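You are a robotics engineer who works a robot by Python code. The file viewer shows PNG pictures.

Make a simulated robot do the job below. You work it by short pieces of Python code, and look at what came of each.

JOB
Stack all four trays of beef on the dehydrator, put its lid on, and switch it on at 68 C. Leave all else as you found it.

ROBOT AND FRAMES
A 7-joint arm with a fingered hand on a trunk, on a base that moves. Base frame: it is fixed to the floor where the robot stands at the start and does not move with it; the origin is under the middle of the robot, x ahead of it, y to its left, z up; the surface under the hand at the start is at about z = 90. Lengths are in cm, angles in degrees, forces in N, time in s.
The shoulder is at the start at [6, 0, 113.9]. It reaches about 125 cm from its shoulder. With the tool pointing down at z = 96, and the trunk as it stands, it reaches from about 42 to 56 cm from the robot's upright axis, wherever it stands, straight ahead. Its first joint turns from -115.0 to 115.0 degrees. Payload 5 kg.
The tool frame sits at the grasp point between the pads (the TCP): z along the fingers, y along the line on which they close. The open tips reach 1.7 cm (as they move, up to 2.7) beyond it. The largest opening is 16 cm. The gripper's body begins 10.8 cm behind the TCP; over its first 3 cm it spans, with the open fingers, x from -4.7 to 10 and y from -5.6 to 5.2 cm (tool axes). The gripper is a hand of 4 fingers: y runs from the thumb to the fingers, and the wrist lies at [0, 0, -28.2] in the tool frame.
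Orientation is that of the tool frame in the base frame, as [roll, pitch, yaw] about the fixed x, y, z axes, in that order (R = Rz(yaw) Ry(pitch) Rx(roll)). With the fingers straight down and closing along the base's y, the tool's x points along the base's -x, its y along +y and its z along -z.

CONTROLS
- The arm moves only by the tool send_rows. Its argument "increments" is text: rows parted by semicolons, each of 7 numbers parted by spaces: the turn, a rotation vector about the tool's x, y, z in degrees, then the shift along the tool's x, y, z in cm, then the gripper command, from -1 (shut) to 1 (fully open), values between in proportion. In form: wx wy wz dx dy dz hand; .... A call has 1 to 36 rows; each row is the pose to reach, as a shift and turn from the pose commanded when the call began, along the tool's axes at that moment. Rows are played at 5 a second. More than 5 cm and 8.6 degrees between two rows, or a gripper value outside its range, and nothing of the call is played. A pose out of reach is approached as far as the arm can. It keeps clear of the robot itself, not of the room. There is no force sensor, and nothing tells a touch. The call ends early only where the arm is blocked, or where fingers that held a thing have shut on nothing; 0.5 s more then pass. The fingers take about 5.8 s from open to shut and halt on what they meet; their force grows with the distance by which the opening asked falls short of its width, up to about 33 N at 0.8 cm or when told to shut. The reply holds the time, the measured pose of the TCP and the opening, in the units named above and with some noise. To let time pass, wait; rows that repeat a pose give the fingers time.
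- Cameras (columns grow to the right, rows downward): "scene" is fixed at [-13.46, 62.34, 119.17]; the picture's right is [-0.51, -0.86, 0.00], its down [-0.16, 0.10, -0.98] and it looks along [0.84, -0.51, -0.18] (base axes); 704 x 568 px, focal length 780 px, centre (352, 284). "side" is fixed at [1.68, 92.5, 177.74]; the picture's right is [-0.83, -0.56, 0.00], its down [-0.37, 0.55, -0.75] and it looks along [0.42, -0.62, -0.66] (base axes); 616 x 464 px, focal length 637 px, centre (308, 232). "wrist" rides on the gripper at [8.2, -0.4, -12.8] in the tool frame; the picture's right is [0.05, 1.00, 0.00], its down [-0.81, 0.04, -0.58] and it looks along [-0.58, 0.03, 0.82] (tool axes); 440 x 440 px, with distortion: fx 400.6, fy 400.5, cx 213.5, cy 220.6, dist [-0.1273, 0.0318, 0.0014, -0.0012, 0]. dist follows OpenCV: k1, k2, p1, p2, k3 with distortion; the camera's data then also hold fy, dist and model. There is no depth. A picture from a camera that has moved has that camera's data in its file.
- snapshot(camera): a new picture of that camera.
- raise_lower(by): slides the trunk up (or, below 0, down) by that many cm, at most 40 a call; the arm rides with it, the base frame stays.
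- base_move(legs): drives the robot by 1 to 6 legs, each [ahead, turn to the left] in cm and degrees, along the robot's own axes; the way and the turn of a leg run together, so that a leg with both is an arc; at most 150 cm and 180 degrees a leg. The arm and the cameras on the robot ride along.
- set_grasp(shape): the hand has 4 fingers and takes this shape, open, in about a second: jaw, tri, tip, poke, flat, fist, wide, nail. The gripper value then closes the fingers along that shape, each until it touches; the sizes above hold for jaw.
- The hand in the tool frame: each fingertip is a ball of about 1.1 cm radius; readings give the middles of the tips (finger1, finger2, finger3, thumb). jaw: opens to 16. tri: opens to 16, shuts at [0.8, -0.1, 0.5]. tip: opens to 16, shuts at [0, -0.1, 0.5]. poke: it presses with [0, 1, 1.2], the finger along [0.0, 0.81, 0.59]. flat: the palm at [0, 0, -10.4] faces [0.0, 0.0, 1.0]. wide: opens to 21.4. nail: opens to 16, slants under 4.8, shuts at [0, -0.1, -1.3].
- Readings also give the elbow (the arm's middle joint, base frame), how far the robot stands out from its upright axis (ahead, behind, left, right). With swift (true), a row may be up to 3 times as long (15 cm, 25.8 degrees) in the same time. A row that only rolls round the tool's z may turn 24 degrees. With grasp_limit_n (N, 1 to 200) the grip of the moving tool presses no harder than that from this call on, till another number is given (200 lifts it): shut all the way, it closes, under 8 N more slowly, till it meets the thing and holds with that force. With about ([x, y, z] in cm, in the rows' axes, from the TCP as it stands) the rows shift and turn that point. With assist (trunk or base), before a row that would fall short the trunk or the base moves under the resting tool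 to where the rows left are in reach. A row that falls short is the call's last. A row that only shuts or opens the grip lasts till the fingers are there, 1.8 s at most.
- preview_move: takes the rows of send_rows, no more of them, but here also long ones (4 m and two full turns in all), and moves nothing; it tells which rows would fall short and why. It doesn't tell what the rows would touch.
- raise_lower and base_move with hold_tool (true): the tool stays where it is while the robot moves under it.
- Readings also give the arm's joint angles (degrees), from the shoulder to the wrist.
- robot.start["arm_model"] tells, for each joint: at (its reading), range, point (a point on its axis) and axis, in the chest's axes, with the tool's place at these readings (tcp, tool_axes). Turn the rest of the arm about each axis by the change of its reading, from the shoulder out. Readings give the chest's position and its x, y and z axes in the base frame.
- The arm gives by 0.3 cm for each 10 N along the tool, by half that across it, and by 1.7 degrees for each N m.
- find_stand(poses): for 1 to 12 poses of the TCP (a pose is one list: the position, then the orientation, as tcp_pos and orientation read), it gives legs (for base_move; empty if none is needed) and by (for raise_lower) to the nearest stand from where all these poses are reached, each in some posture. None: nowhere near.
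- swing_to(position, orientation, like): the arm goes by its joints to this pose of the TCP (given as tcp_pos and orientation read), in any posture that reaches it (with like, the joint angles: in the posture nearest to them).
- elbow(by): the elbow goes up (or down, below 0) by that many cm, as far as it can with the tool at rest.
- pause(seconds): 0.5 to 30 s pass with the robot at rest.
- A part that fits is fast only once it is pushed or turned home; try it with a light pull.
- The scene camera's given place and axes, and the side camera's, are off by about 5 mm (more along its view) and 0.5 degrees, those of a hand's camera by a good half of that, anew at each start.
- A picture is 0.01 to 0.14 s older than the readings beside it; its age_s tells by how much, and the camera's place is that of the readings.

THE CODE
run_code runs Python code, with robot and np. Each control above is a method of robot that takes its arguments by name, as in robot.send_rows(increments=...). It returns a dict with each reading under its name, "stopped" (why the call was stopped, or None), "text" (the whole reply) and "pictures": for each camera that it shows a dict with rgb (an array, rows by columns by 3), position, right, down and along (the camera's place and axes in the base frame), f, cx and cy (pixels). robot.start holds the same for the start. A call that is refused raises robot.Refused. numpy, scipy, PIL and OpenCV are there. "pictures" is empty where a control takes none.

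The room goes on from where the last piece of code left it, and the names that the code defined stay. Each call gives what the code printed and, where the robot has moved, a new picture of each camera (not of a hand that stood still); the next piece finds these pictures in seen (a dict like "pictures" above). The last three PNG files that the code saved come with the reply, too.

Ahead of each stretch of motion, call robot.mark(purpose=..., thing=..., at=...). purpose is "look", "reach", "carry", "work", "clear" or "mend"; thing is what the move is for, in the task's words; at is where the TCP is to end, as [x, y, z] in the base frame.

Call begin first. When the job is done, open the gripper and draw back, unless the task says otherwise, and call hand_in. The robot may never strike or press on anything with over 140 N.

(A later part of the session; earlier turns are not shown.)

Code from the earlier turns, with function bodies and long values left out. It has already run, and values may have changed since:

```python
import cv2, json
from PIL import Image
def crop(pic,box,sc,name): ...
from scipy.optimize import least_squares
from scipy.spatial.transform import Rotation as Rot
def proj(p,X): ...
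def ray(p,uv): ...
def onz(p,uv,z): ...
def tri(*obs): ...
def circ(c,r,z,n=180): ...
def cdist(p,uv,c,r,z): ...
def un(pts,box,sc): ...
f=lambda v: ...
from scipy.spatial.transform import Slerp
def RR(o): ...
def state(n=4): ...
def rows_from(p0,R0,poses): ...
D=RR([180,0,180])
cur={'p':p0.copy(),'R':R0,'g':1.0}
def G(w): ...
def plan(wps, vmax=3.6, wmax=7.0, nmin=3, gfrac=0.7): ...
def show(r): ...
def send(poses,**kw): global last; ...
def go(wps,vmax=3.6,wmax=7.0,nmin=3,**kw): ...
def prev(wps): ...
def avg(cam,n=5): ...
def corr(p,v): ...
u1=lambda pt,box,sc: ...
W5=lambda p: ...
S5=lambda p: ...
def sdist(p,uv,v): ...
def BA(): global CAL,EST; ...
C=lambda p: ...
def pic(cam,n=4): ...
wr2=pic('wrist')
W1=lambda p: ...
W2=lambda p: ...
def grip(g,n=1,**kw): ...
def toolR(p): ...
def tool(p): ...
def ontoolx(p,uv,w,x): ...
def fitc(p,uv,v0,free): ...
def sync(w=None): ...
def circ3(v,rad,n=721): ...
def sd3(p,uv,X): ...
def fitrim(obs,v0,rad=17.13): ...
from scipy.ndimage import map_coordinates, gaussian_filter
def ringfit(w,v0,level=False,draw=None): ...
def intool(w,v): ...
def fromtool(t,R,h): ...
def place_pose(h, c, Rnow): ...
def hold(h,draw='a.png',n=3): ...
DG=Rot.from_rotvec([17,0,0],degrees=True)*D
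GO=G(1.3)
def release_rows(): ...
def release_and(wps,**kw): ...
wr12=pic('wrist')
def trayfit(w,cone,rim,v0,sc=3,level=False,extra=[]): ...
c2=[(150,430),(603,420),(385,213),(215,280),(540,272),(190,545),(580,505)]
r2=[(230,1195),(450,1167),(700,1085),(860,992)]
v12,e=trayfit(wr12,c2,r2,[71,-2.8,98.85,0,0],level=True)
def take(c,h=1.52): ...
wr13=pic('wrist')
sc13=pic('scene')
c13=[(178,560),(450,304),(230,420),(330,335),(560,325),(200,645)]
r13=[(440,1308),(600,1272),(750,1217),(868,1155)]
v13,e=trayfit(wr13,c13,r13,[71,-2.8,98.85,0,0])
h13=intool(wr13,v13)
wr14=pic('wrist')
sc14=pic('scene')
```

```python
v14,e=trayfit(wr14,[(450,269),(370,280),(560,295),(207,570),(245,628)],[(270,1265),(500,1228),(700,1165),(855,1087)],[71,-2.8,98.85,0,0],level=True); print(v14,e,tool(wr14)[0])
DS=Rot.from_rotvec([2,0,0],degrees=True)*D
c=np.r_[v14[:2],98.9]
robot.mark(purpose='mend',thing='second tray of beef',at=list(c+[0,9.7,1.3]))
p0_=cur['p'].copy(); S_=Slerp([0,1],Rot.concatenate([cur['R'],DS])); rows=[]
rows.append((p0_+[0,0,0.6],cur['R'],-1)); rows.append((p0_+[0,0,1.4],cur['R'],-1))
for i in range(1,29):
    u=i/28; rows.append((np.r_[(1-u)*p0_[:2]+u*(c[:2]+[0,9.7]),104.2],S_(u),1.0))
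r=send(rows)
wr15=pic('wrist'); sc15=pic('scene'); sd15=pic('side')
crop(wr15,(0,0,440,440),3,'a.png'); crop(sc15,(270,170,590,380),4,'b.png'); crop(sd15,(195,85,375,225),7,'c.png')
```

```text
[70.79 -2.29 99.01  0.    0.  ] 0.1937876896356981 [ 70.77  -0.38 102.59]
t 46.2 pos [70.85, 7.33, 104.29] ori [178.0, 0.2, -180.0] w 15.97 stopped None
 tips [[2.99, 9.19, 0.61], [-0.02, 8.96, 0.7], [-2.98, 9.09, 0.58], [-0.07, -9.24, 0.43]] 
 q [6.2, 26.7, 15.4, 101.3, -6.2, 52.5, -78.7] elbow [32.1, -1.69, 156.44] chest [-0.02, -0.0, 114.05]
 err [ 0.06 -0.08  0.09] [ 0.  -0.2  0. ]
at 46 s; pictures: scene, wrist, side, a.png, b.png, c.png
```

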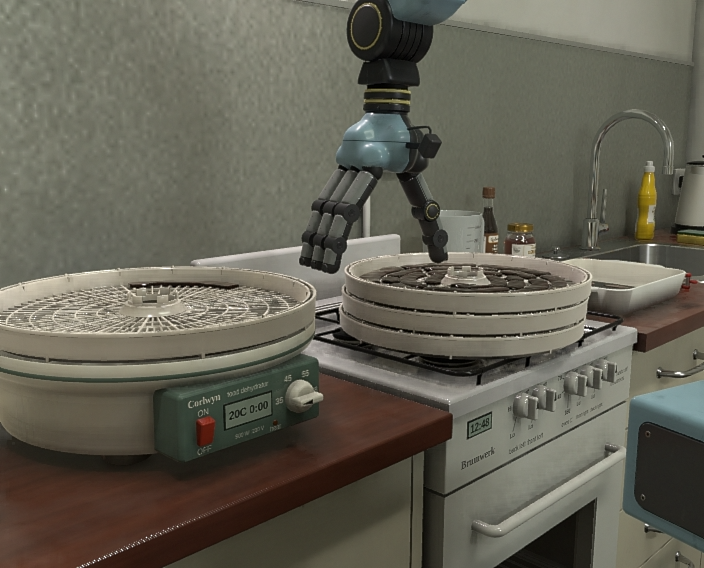

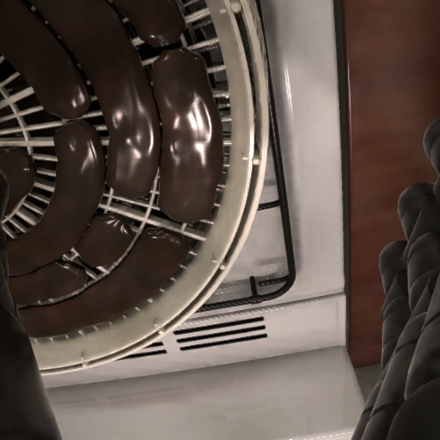

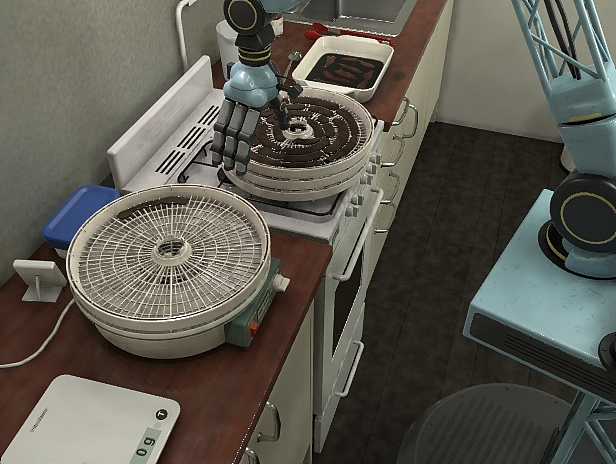

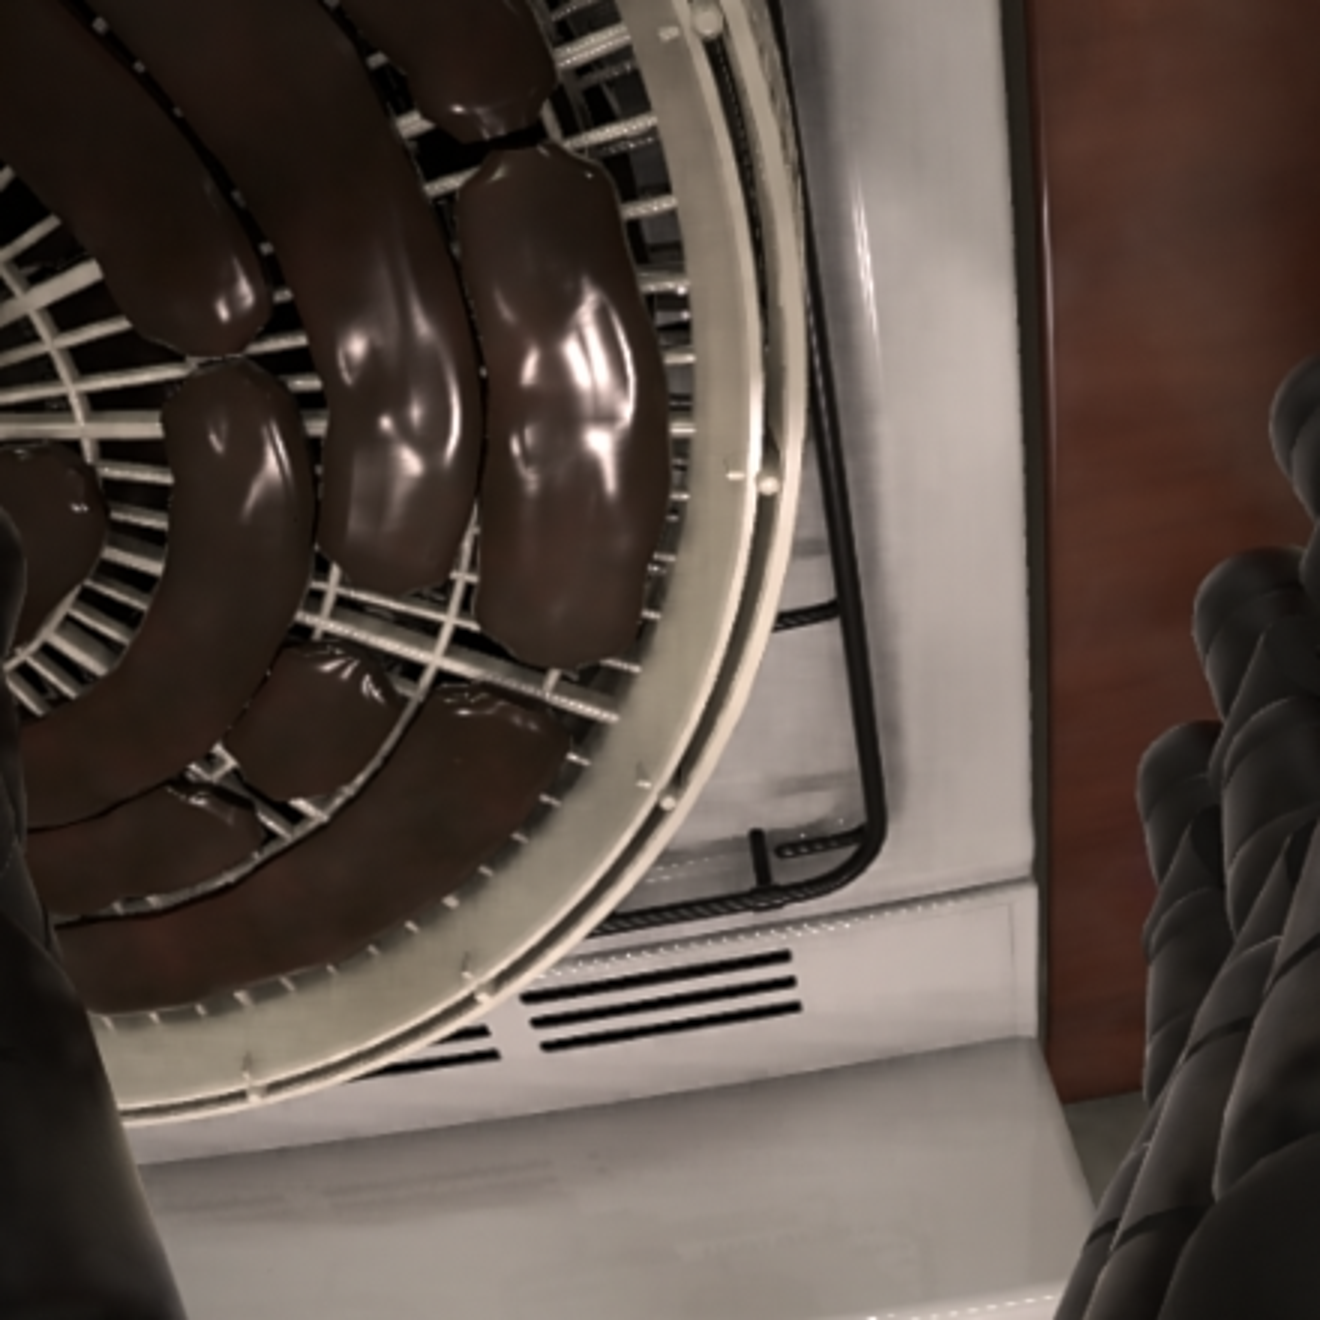

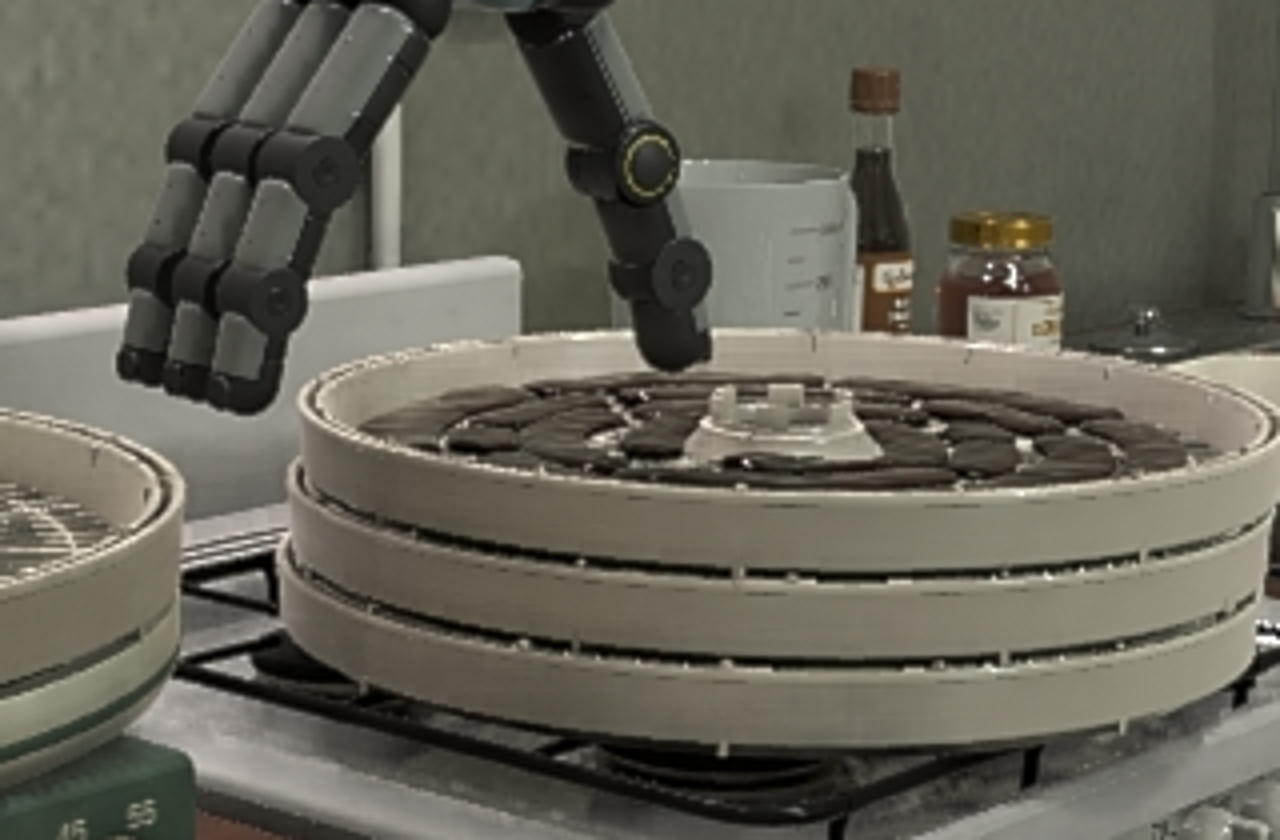

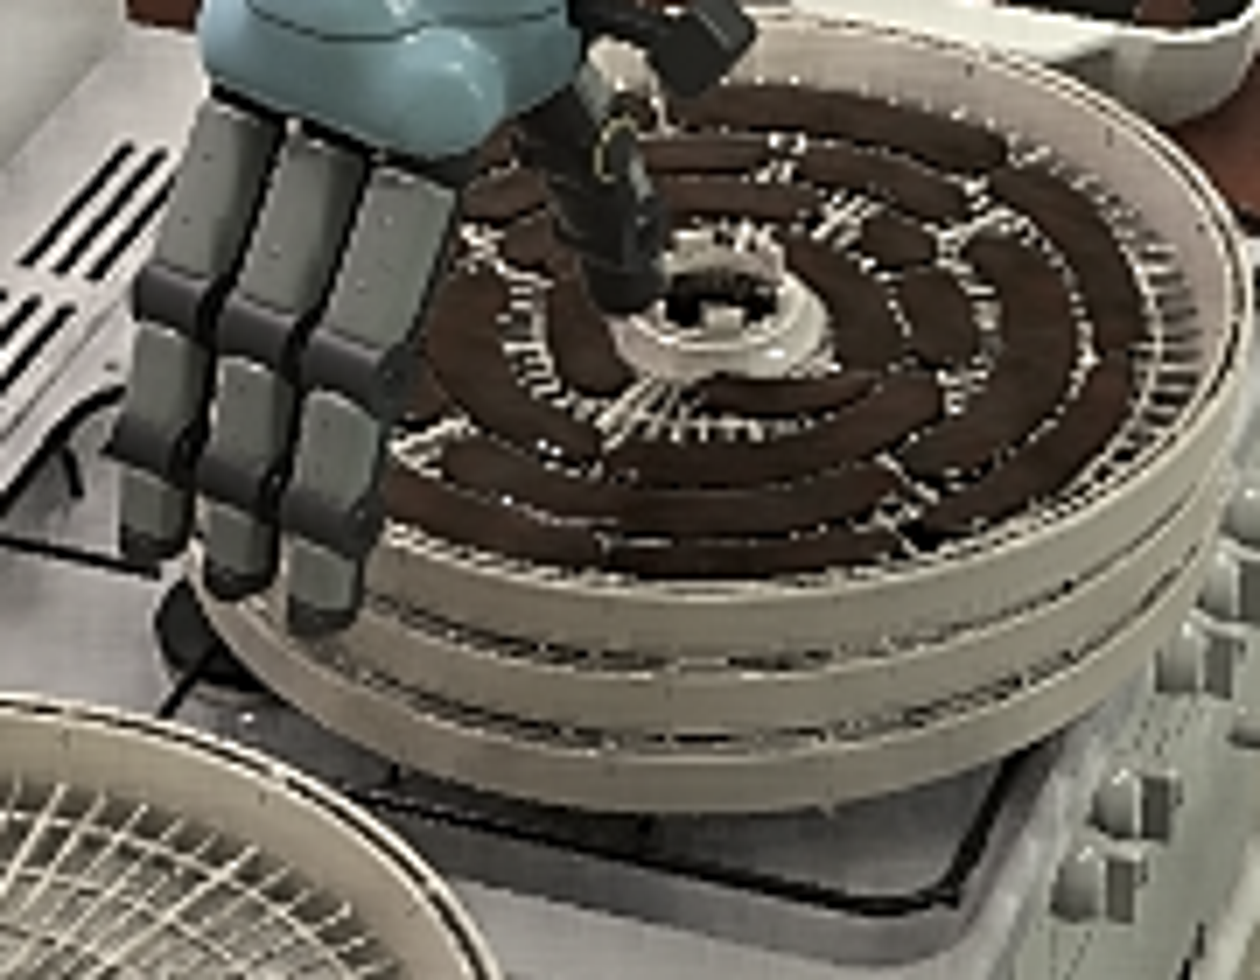

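```python
def vis(c,X):
    Y=X-c['position']; X=X.copy(); X[(Y@c['along'])/np.linalg.norm(Y,axis=1)<0.7]=c['position']+c['along']+c['right']*1.2; return X
def fitrim(obs,v0,level=False):
    v0=np.array(v0,float); fr=[0,1,2] if level else [0,1,2,3,4]
    def f(x):
        v=v0.copy(); v[fr]=x
        return np.concatenate([sd3(C(p),uv,vis(C(p),circ3(v,17.05))) for p,uv in obs])
    q=least_squares(f,v0[fr]); v0[fr]=q.x; return v0,q.fun.std()
ow=(wr15,un([(808,370),(795,540),(745,705),(660,850),(530,985),(360,1079),(130,1126),(797,200)],(0,0),3))
os_=(sc15,un([(297,400),(800,491),(760,328),(500,342),(1100,355),(500,470),(1150,476)],(270,170),4))
od=(sd15,un([(1253,310),(720,598),(1000,545),(1180,440),(1100,105),(900,30),(450,560)],(195,85),7))
print(fitrim([ow,os_,od],[71,-6.5,100.8,0,0])); print(fitrim([os_,od],[71,-6.5,100.8,0,0],True)); print(fitrim([ow],[71,-6.5,100.8,0,0],True))
print(tri((C(sc15),u1((783,393),(270,170),4)),(C(sd15),u1((715,272),(195,85),7))),tool(wr15)[0])
print('thumb knuckle',ontoolx(sc15,u1((683,273),(270,170),4),wr15,1.35),'finger knuckle',ontoolx(sc15,u1((283,301),(270,170),4),wr15,4.25))
```

```text
(array([ 71.  ,  -7.14, 100.91,  -0.13,   0.36]), np.float64(0.7033859614737489))
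(array([ 71.1 ,  -7.  , 100.95,   0.  ,   0.  ]), np.float64(0.5300764219801029))
(array([ 70.75,  -7.19, 101.05,   0.  ,   0.  ]), np.float64(0.593000653017053))
(array([ 70.87,  -6.95, 101.19]), [array([-0.1,  0. ]), array([ 0. , -0.1])]) [ 70.7    7.29 104.27]
thumb knuckle [ 1.35 -8.47 -2.01] finger knuckle [ 4.25  8.75 -1.98]
at 46 s; pictures: none, as the robot has not moved
```

```python
DS=Rot.from_rotvec([4,0,0],degrees=True)*D
c=np.array([70.9,-7.05,98.93]); OFF=np.array([0,9.55,1.25])
robot.mark(purpose='reach',thing='second tray of beef',at=list(c+OFF))
r=go([(c+OFF+[0,0,3.3],DS,1),(c+OFF,DS,1)],vmax=1.3)
wr16=pic('wrist'); sc16=pic('scene'); sd16=pic('side')
crop(sc16,(270,170,610,380),4,'b.png'); crop(sd16,(205,75,385,215),7,'c.png')
```

```text
t 48.5 pos [71.03, 2.52, 100.14] ori [175.9, 0.2, -179.9] w 15.97 stopped None
 tips [[2.99, 9.19, 0.61], [-0.02, 8.96, 0.7], [-2.98, 9.09, 0.58], [-0.07, -9.24, 0.43]] 
 q [11.6, 29.3, 15.6, 103.2, -4.6, 48.2, -85.0] elbow [33.81, -4.53, 155.25] chest [0.0, -0.0, 114.05]
 err [ 0.13  0.02 -0.04] [ 0.1 -0.2  0.1]
at 49 s; pictures: scene, wrist, side, b.png, c.png
```

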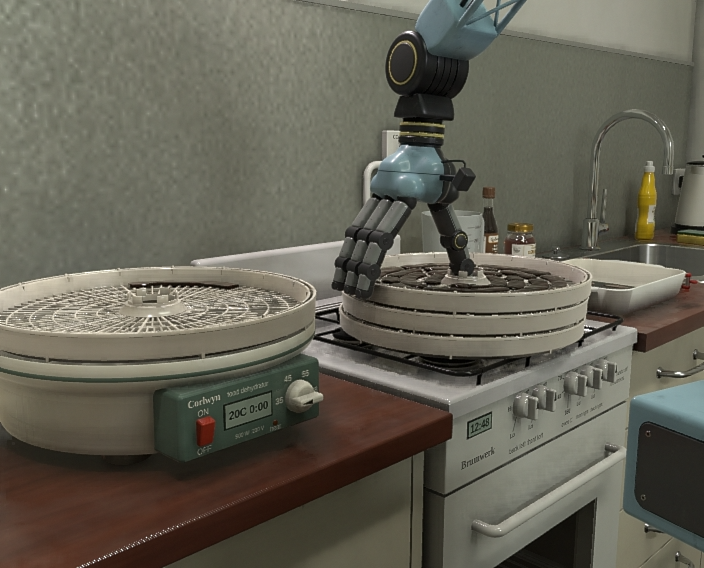

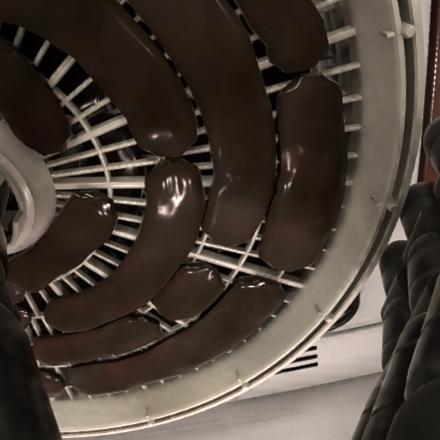

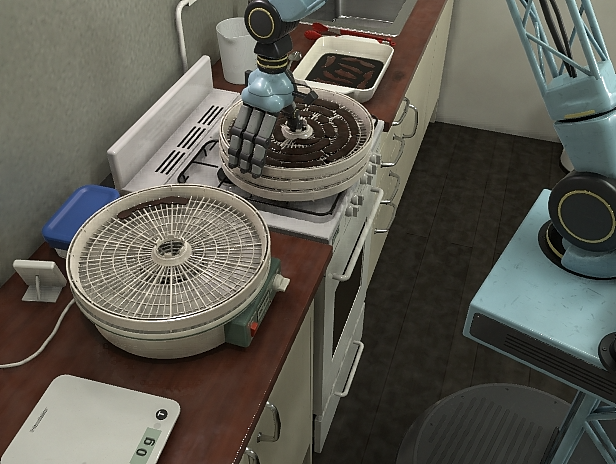

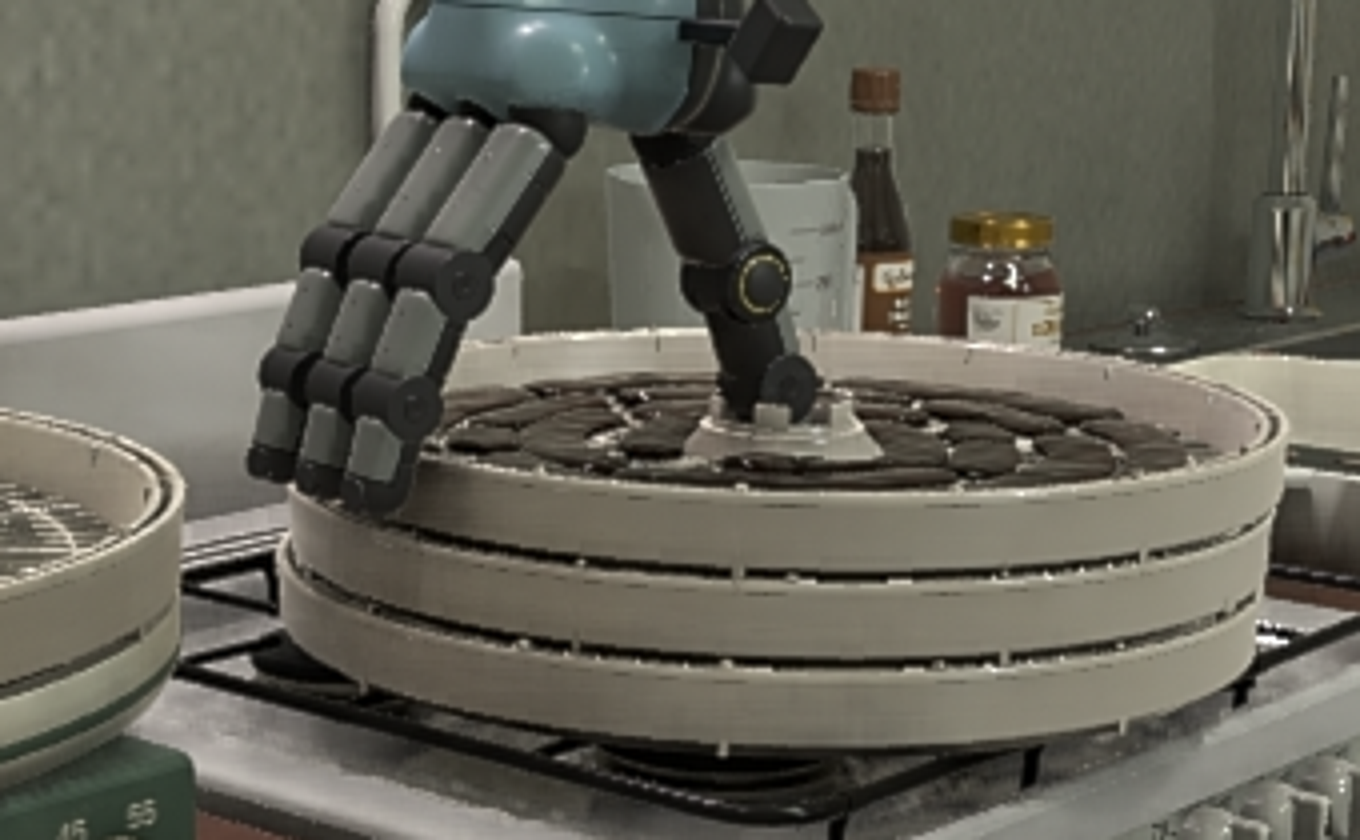

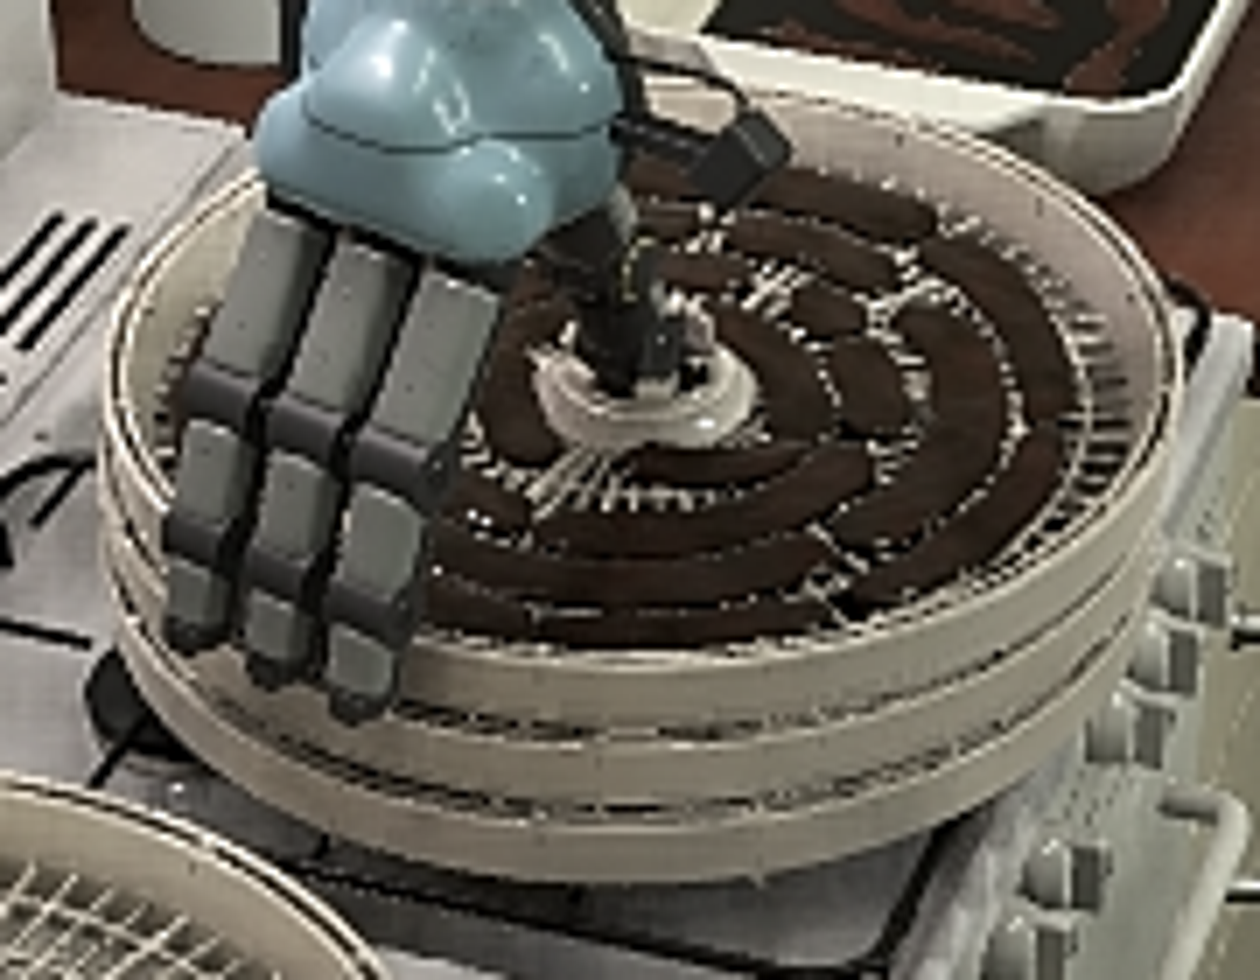

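```python
r=grip(-1,2)
wr17=pic('wrist',2)
robot.mark(purpose='carry',thing='second tray of beef',at=[65.4,48.9,105.2])
r=go([(cur['p']+[0,0,1.0],DS,-1)],vmax=0.5)
wr18=pic('wrist',2); sc18=pic('scene'); sd18=pic('side')
im=np.hstack([wr17['rgb'],wr18['rgb']]); Image.fromarray(cv2.resize(im,None,fx=2,fy=2,interpolation=cv2.INTER_CUBIC)).save('a.png')
crop(sc18,(270,170,610,380),4,'b.png')
```

```text
t 50.2 pos [70.98, 2.5, 100.14] ori [176.0, 0.3, -179.9] w 14.21 stopped None
 tips [[2.97, 8.14, 0.68], [-0.03, 8.19, 0.58], [-3.04, 7.97, 0.69], [-0.02, -8.22, 0.47]] 
 q [11.5, 29.2, 15.6, 103.3, -4.7, 48.0, -85.0] elbow [33.78, -4.61, 155.43] chest [-0.01, 0.01, 114.05]
 err [ 0.08 -0.   -0.04] [ 0.  -0.3  0.1]
t 51.7 pos [71.05, 2.43, 101.29] ori [175.2, 0.0, -179.8] w 14.2 stopped None
 tips [[2.97, 8.14, 0.68], [-0.03, 8.19, 0.58], [-3.04, 7.97, 0.69], [-0.02, -8.22, 0.47]] 
 q [12.1, 28.7, 16.1, 102.7, -3.9, 49.4, -85.7] elbow [33.12, -4.76, 155.72] chest [0.02, -0.0, 114.05]
 err [ 0.15 -0.07  0.11] [0.8 0.  0.2]
at 52 s; pictures: scene, wrist, side, a.png, b.png
```

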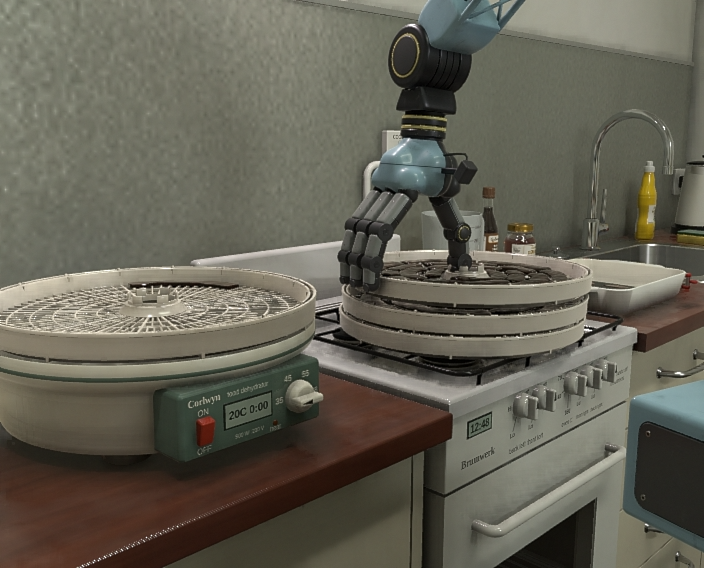

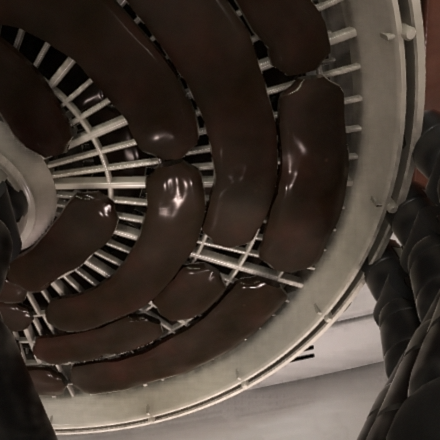

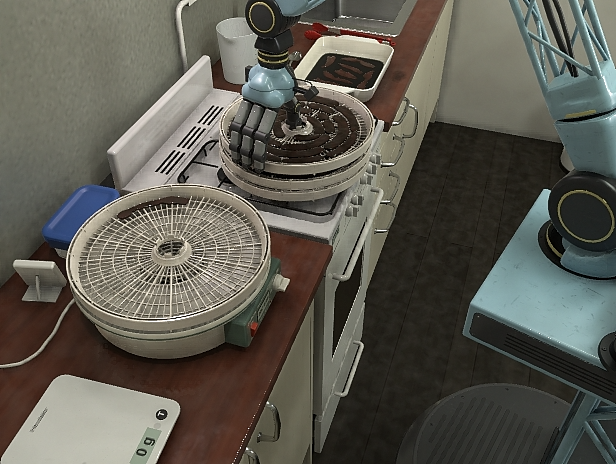

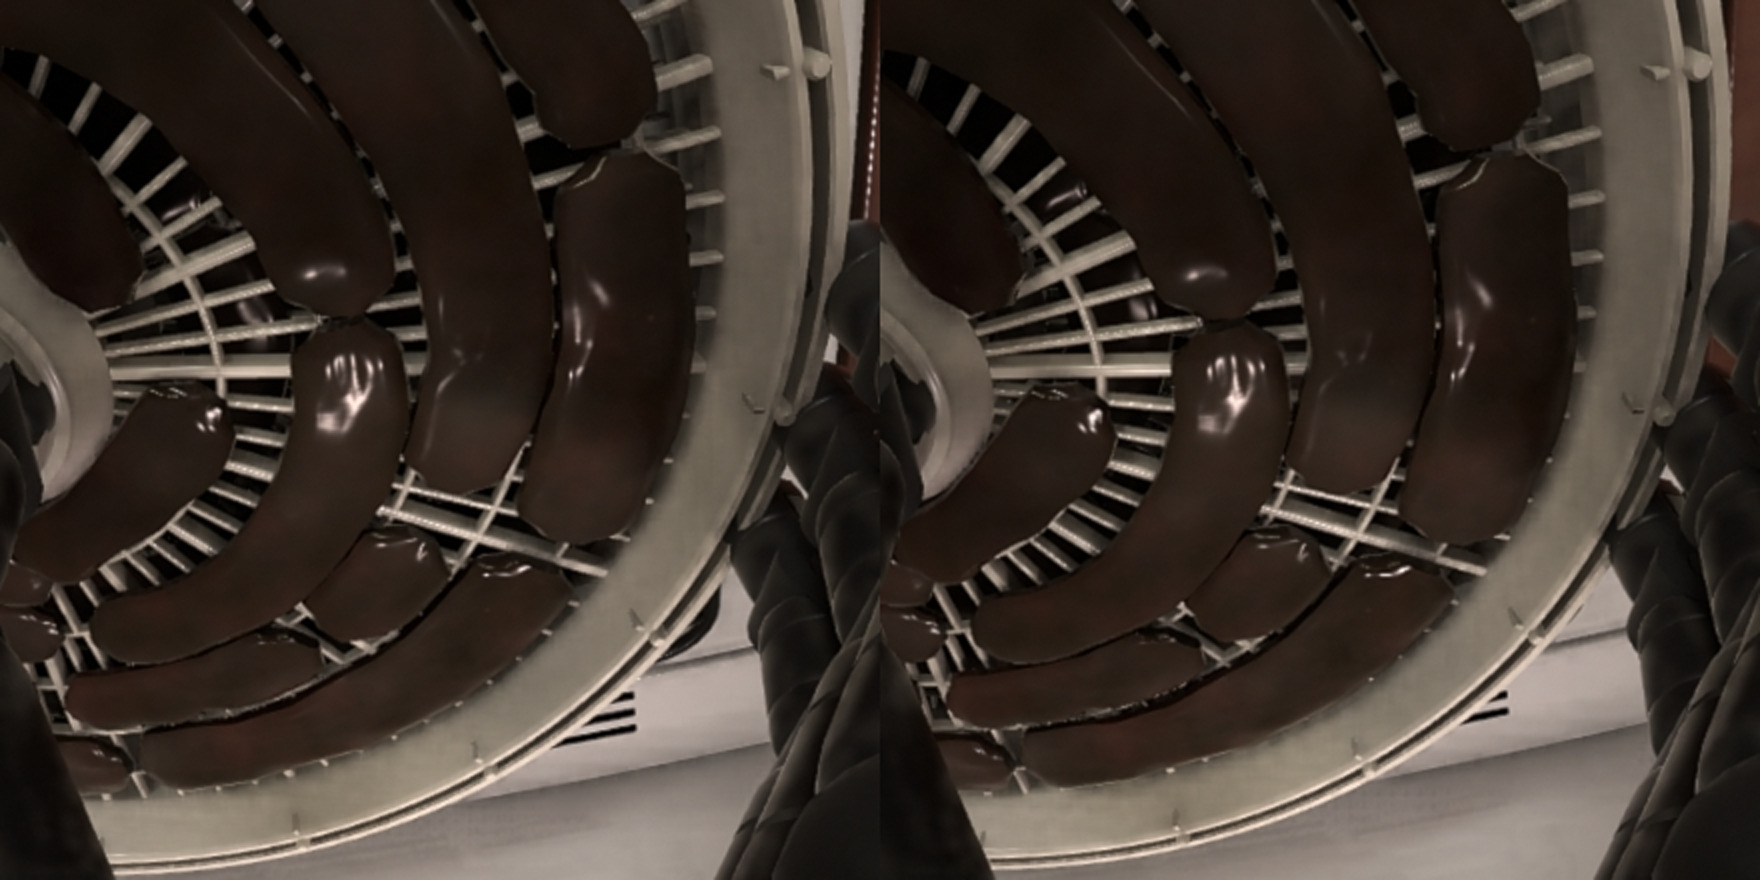

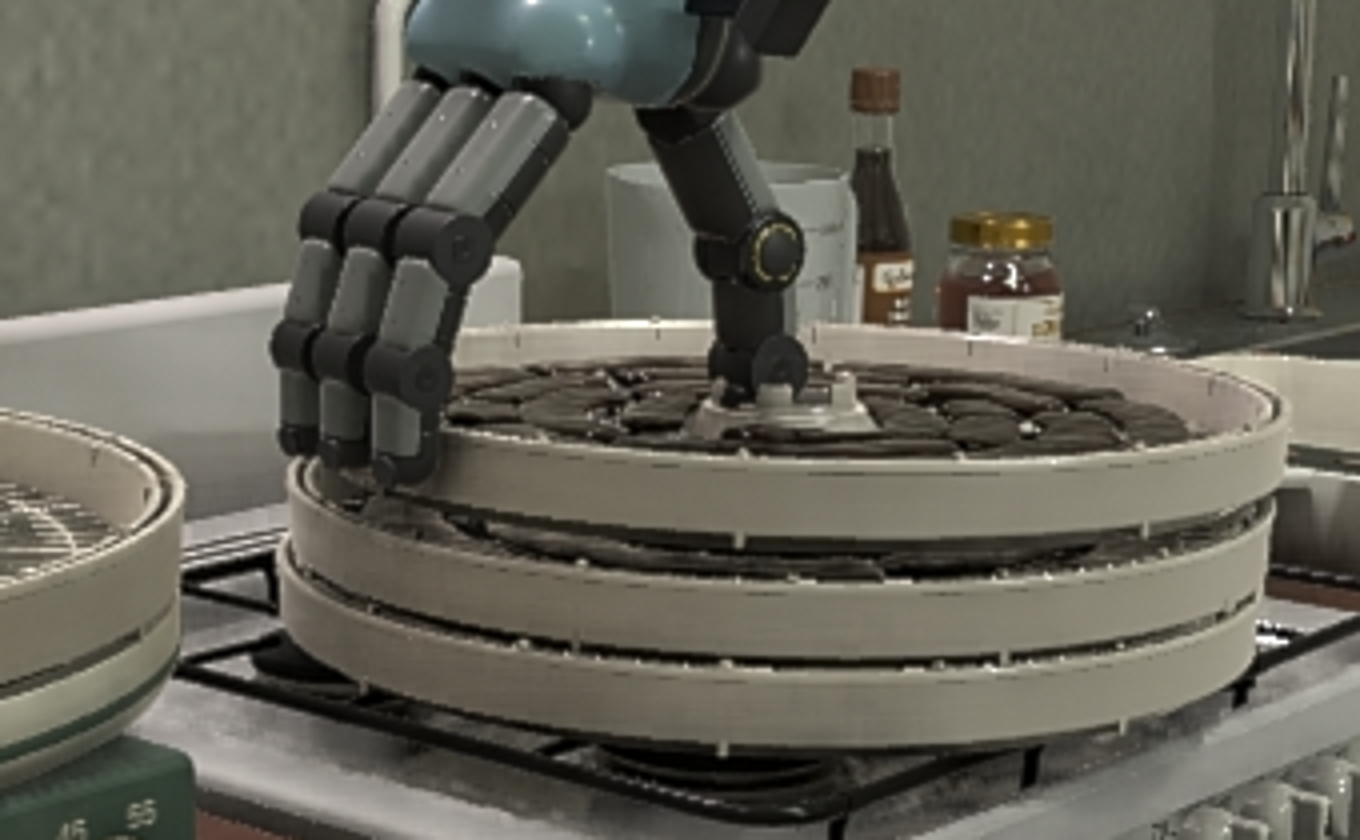

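```python
DL=Rot.from_rotvec([2.9,0,0],degrees=True)*D
r=go([(cur['p']+[0,0,2.0],DL,-1)],vmax=1.0)
wr19=pic('wrist',2); sc19=pic('scene'); sd19=pic('side')
def pair(a,b,name='a.png'):
    im=np.hstack([a['rgb'],b['rgb']]); Image.fromarray(cv2.resize(im,None,fx=2,fy=2,interpolation=cv2.INTER_CUBIC)).save(name)
pair(wr17,wr19); crop(sc19,(270,170,610,380),4,'b.png'); crop(sd19,(205,65,385,205),7,'c.png')
def track(wa,va,wb):
    # pose of the held tray in picture wb, from features of picture wa (tray pose va)
    ca,cb=C(wa),C(wb); ga=cv2.cvtColor(wa['rgb'],cv2.COLOR_RGB2GRAY); gb=cv2.cvtColor(wb['rgb'],cv2.COLOR_RGB2GRAY)
    nm=lambda g:np.clip(128+60*(g-gaussian_filter(g*1.,8))/(np.sqrt(gaussian_filter((g-gaussian_filter(g*1.,8))**2,8))+12),0,255).astype(np.uint8)
    q=cv2.goodFeaturesToTrack(ga,400,0.02,5).reshape(-1,2); X=onz(ca,q,va[2]+0.1); rr=np.linalg.norm(X[:,:2]-va[:2],axis=1)
    ok=(rr<14.5)&(q[:,0]>45); q,X=q[ok],X[ok]
    q2,st,_=cv2.calcOpticalFlowPyrLK(nm(ga),nm(gb),q.astype(np.float32),None,winSize=(15,15),maxLevel=2); st=st.ravel()>0; q2,X,q=q2[st],X[st],q[st]
    ta,Ra=tool(wa); tb,Rb=tool(wb); M=Rb*Ra.inv(); X1=tb+M.apply(X-ta); c1=tb+M.apply(va[:3]-ta); n1=M.apply(Rot.from_rotvec([va[3],va[4],0],degrees=True).apply([0,0,1]))
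    f=lambda x:(proj(cb,c1+x[:3]+Rot.from_rotvec(x[3:],degrees=True).apply(X1-c1))-q2).ravel()
    o=least_squares(f,np.zeros(6),loss='cauchy',f_scale=0.5); n=Rot.from_rotvec(o.x[3:],degrees=True).apply(n1)
    print('slip',o.x,'n',len(q),'med res',round(np.median(np.abs(o.fun)),2))
    return np.r_[c1+o.x[:3],np.degrees([-n[1],n[0]])]
v17,e=trayfit(wr17,[(110,385),(95,325),(100,450),(60,497)],[(120,872),(300,855),(500,783),(660,660),(725,560),(853,90)],[70.9,-7.1,98.95,0,0],sc=2,level=True); print(v17,e)
print(track(wr17,v17,wr18)); v19=track(wr17,v17,wr19); print(v19)
```

```text
t 52.9 pos [70.97, 2.53, 103.15] ori [177.2, 0.1, -179.9] w 14.15 stopped None
 tips [[2.97, 8.14, 0.68], [-0.03, 8.19, 0.58], [-3.04, 7.97, 0.69], [-0.02, -8.22, 0.47]] 
 q [10.9, 27.2, 15.4, 102.0, -5.3, 51.5, -84.0] elbow [32.61, -3.95, 156.47] chest [0.01, 0.01, 114.05]
 err [ 0.07  0.03 -0.03] [-0.1 -0.1  0.1]
[70.99 -7.07 99.02  0.    0.  ] 2.1390405664055625
slip [-0.01  0.01 -0.02  0.17  0.37  0.11] n 257 med res 0.27
[ 70.96  -7.02 100.01   0.84   0.73]
slip [-0.01 -0.02 -0.04  0.13  0.31 -0.01] n 257 med res 0.12
[ 70.89  -7.17 102.09  -1.01   0.61]
at 53 s; pictures: scene, wrist, side, a.png, b.png, c.png
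```

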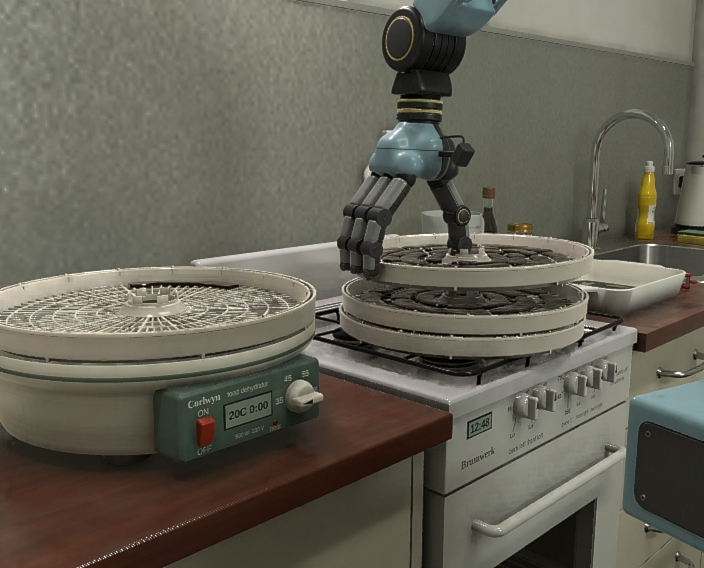

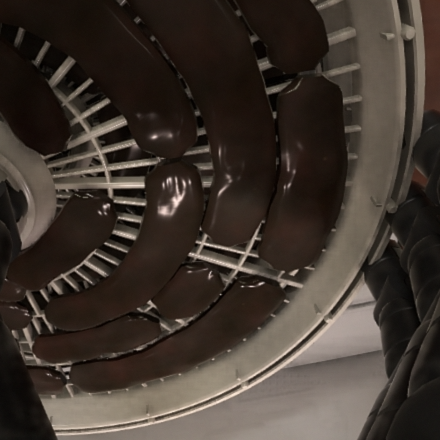

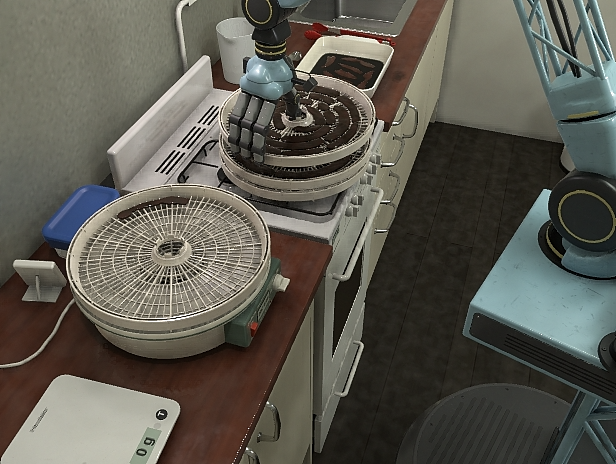

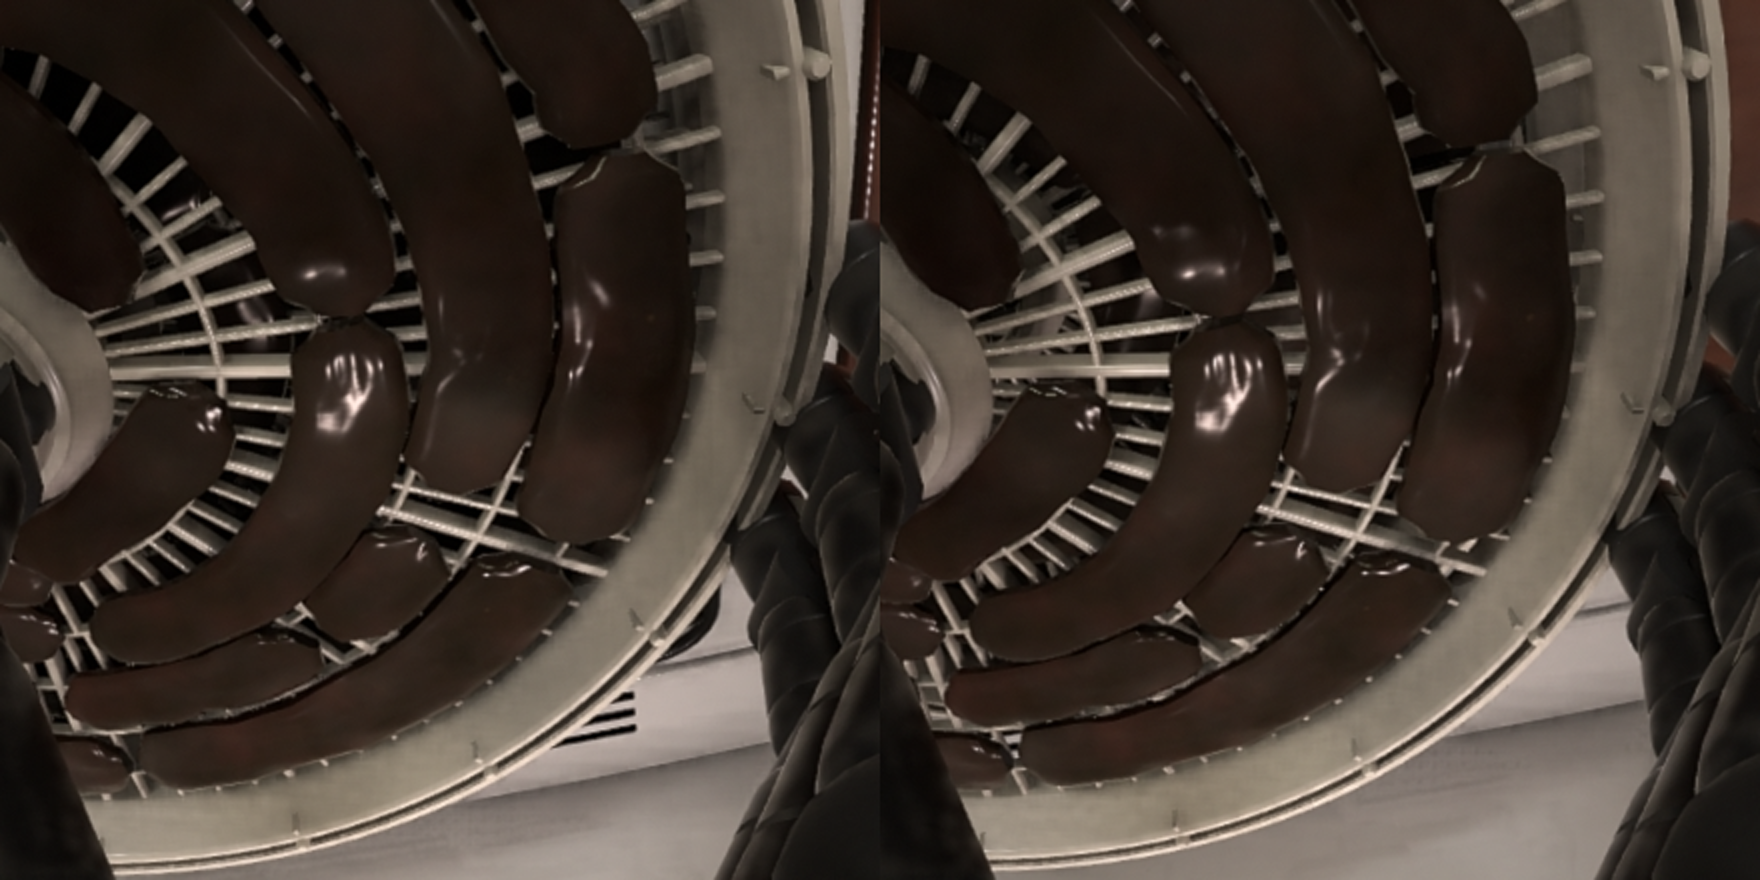

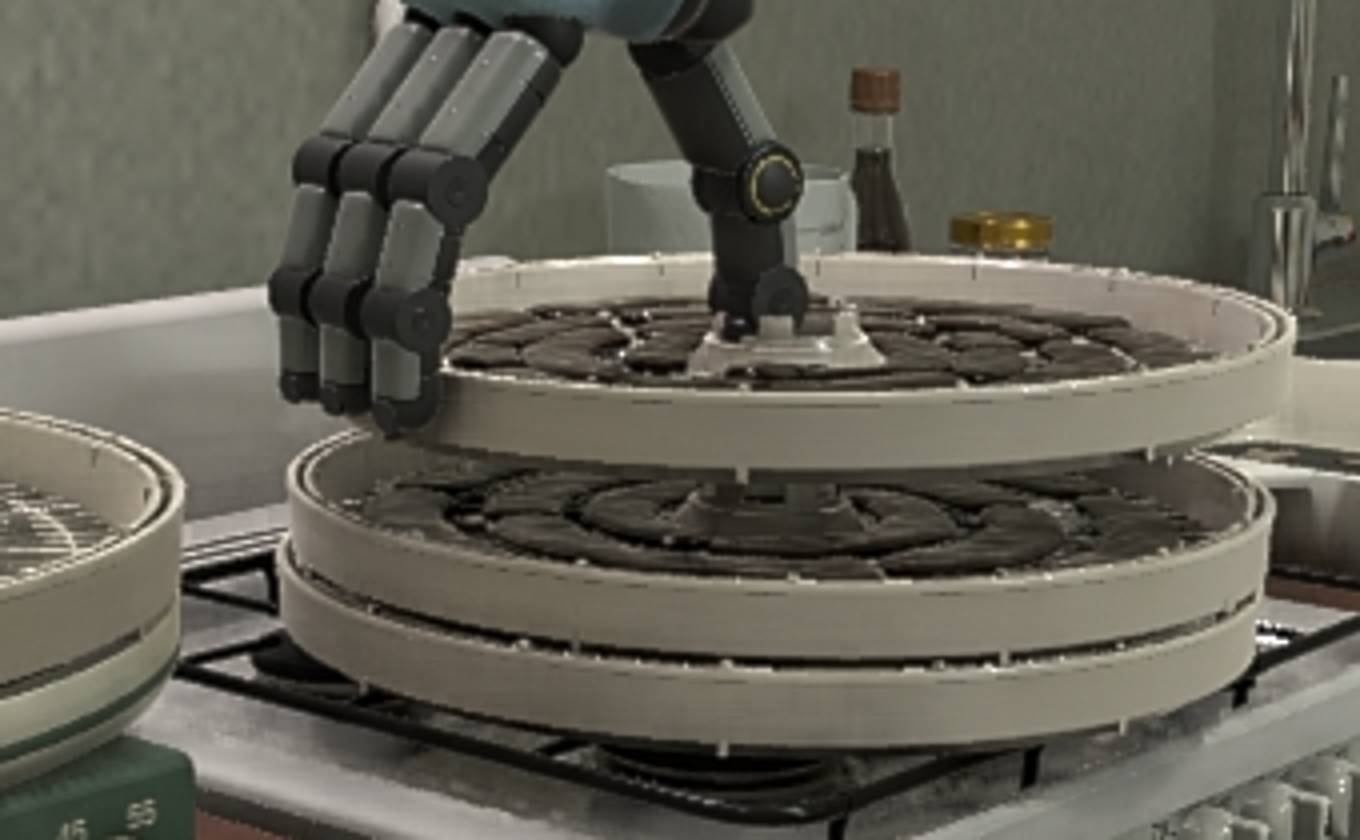

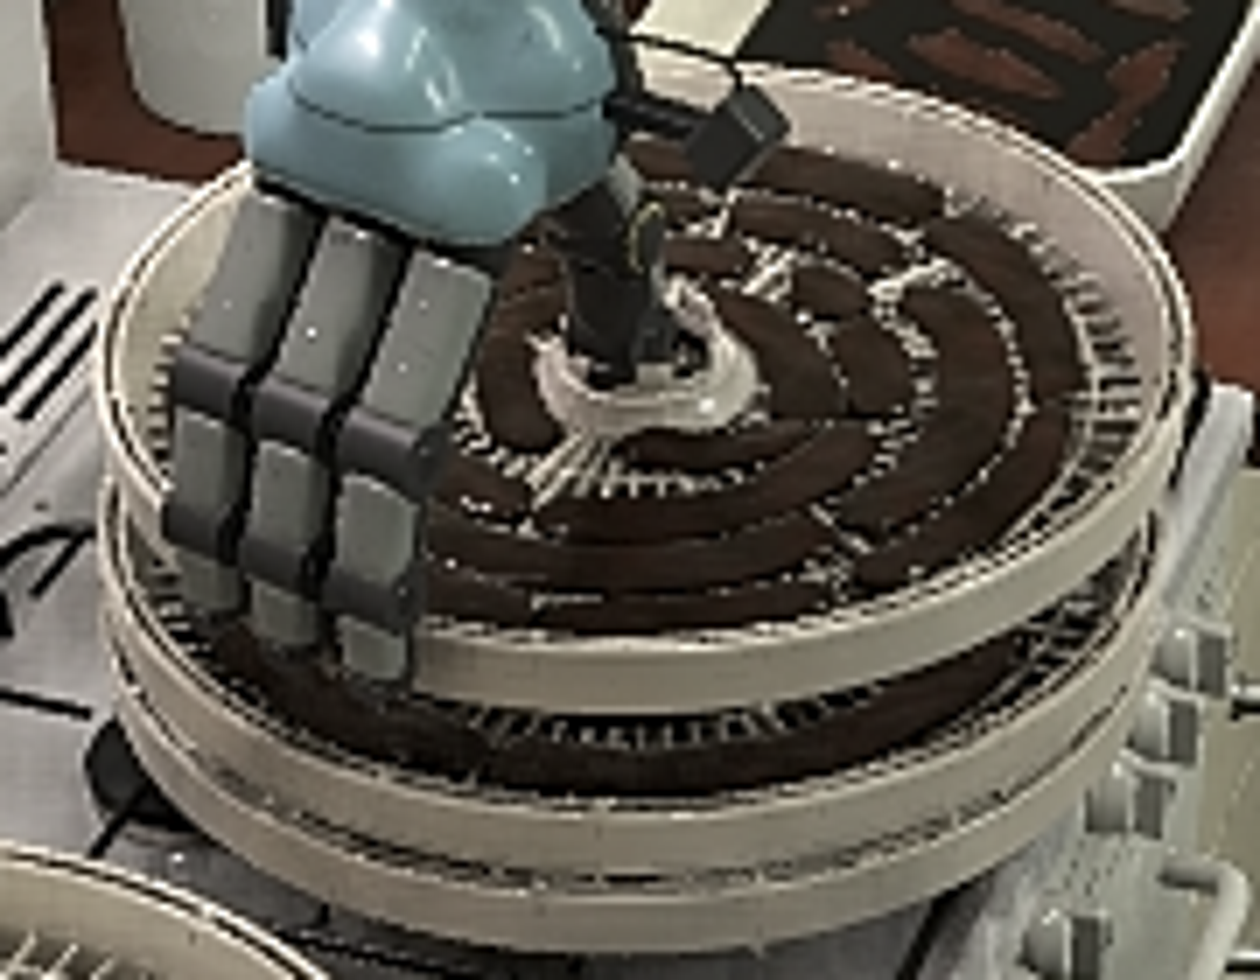

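```python
h=intool(wr19,v19); TC=np.array([65.42,39.3])
p,R=place_pose(h,[*TC,105.3],cur['R'])
q=cur['p'].copy()
r=go([([q[0]-0.5,q[1]+5,p[2]+1.2],R,-1),([q[0]-1.5,q[1]+13,p[2]+1.6],R,-1),(p+[0.6,-5,1.4],R,-1),(p,R,-1)],vmax=2.8)
wr20=pic('wrist',2); sc20=pic('scene'); sd20=pic('side')
v20=track(wr17,v17,wr20); print(v20)
crop(sc20,(0,210,340,400),4,'a.png'); crop(sd20,(50,150,300,360),5,'b.png'); crop(sd20,(205,80,385,220),7,'c.png')
```

```text
t 57.7 pos [65.53, 48.88, 106.54] ori [176.3, 0.8, -179.9] w 14.14 stopped None
 tips [[2.97, 8.14, 0.68], [-0.03, 8.19, 0.58], [-3.04, 7.97, 0.69], [-0.02, -8.22, 0.47]] 
 q [-25.9, 36.9, 19.6, 81.7, -10.9, 60.2, -43.4] elbow [35.36, 15.84, 151.3] chest [0.11, 0.1, 114.05]
 err [ 0.09 -0.02 -0.04] [-0.21 -0.08  0.1 ]
slip [-0.01 -0.03 -0.04  0.04  0.27 -0.07] n 257 med res 0.38
[ 65.49  39.49 105.28  -0.22  -0.23]
at 58 s; pictures: scene, wrist, side, a.png, b.png, c.png
```

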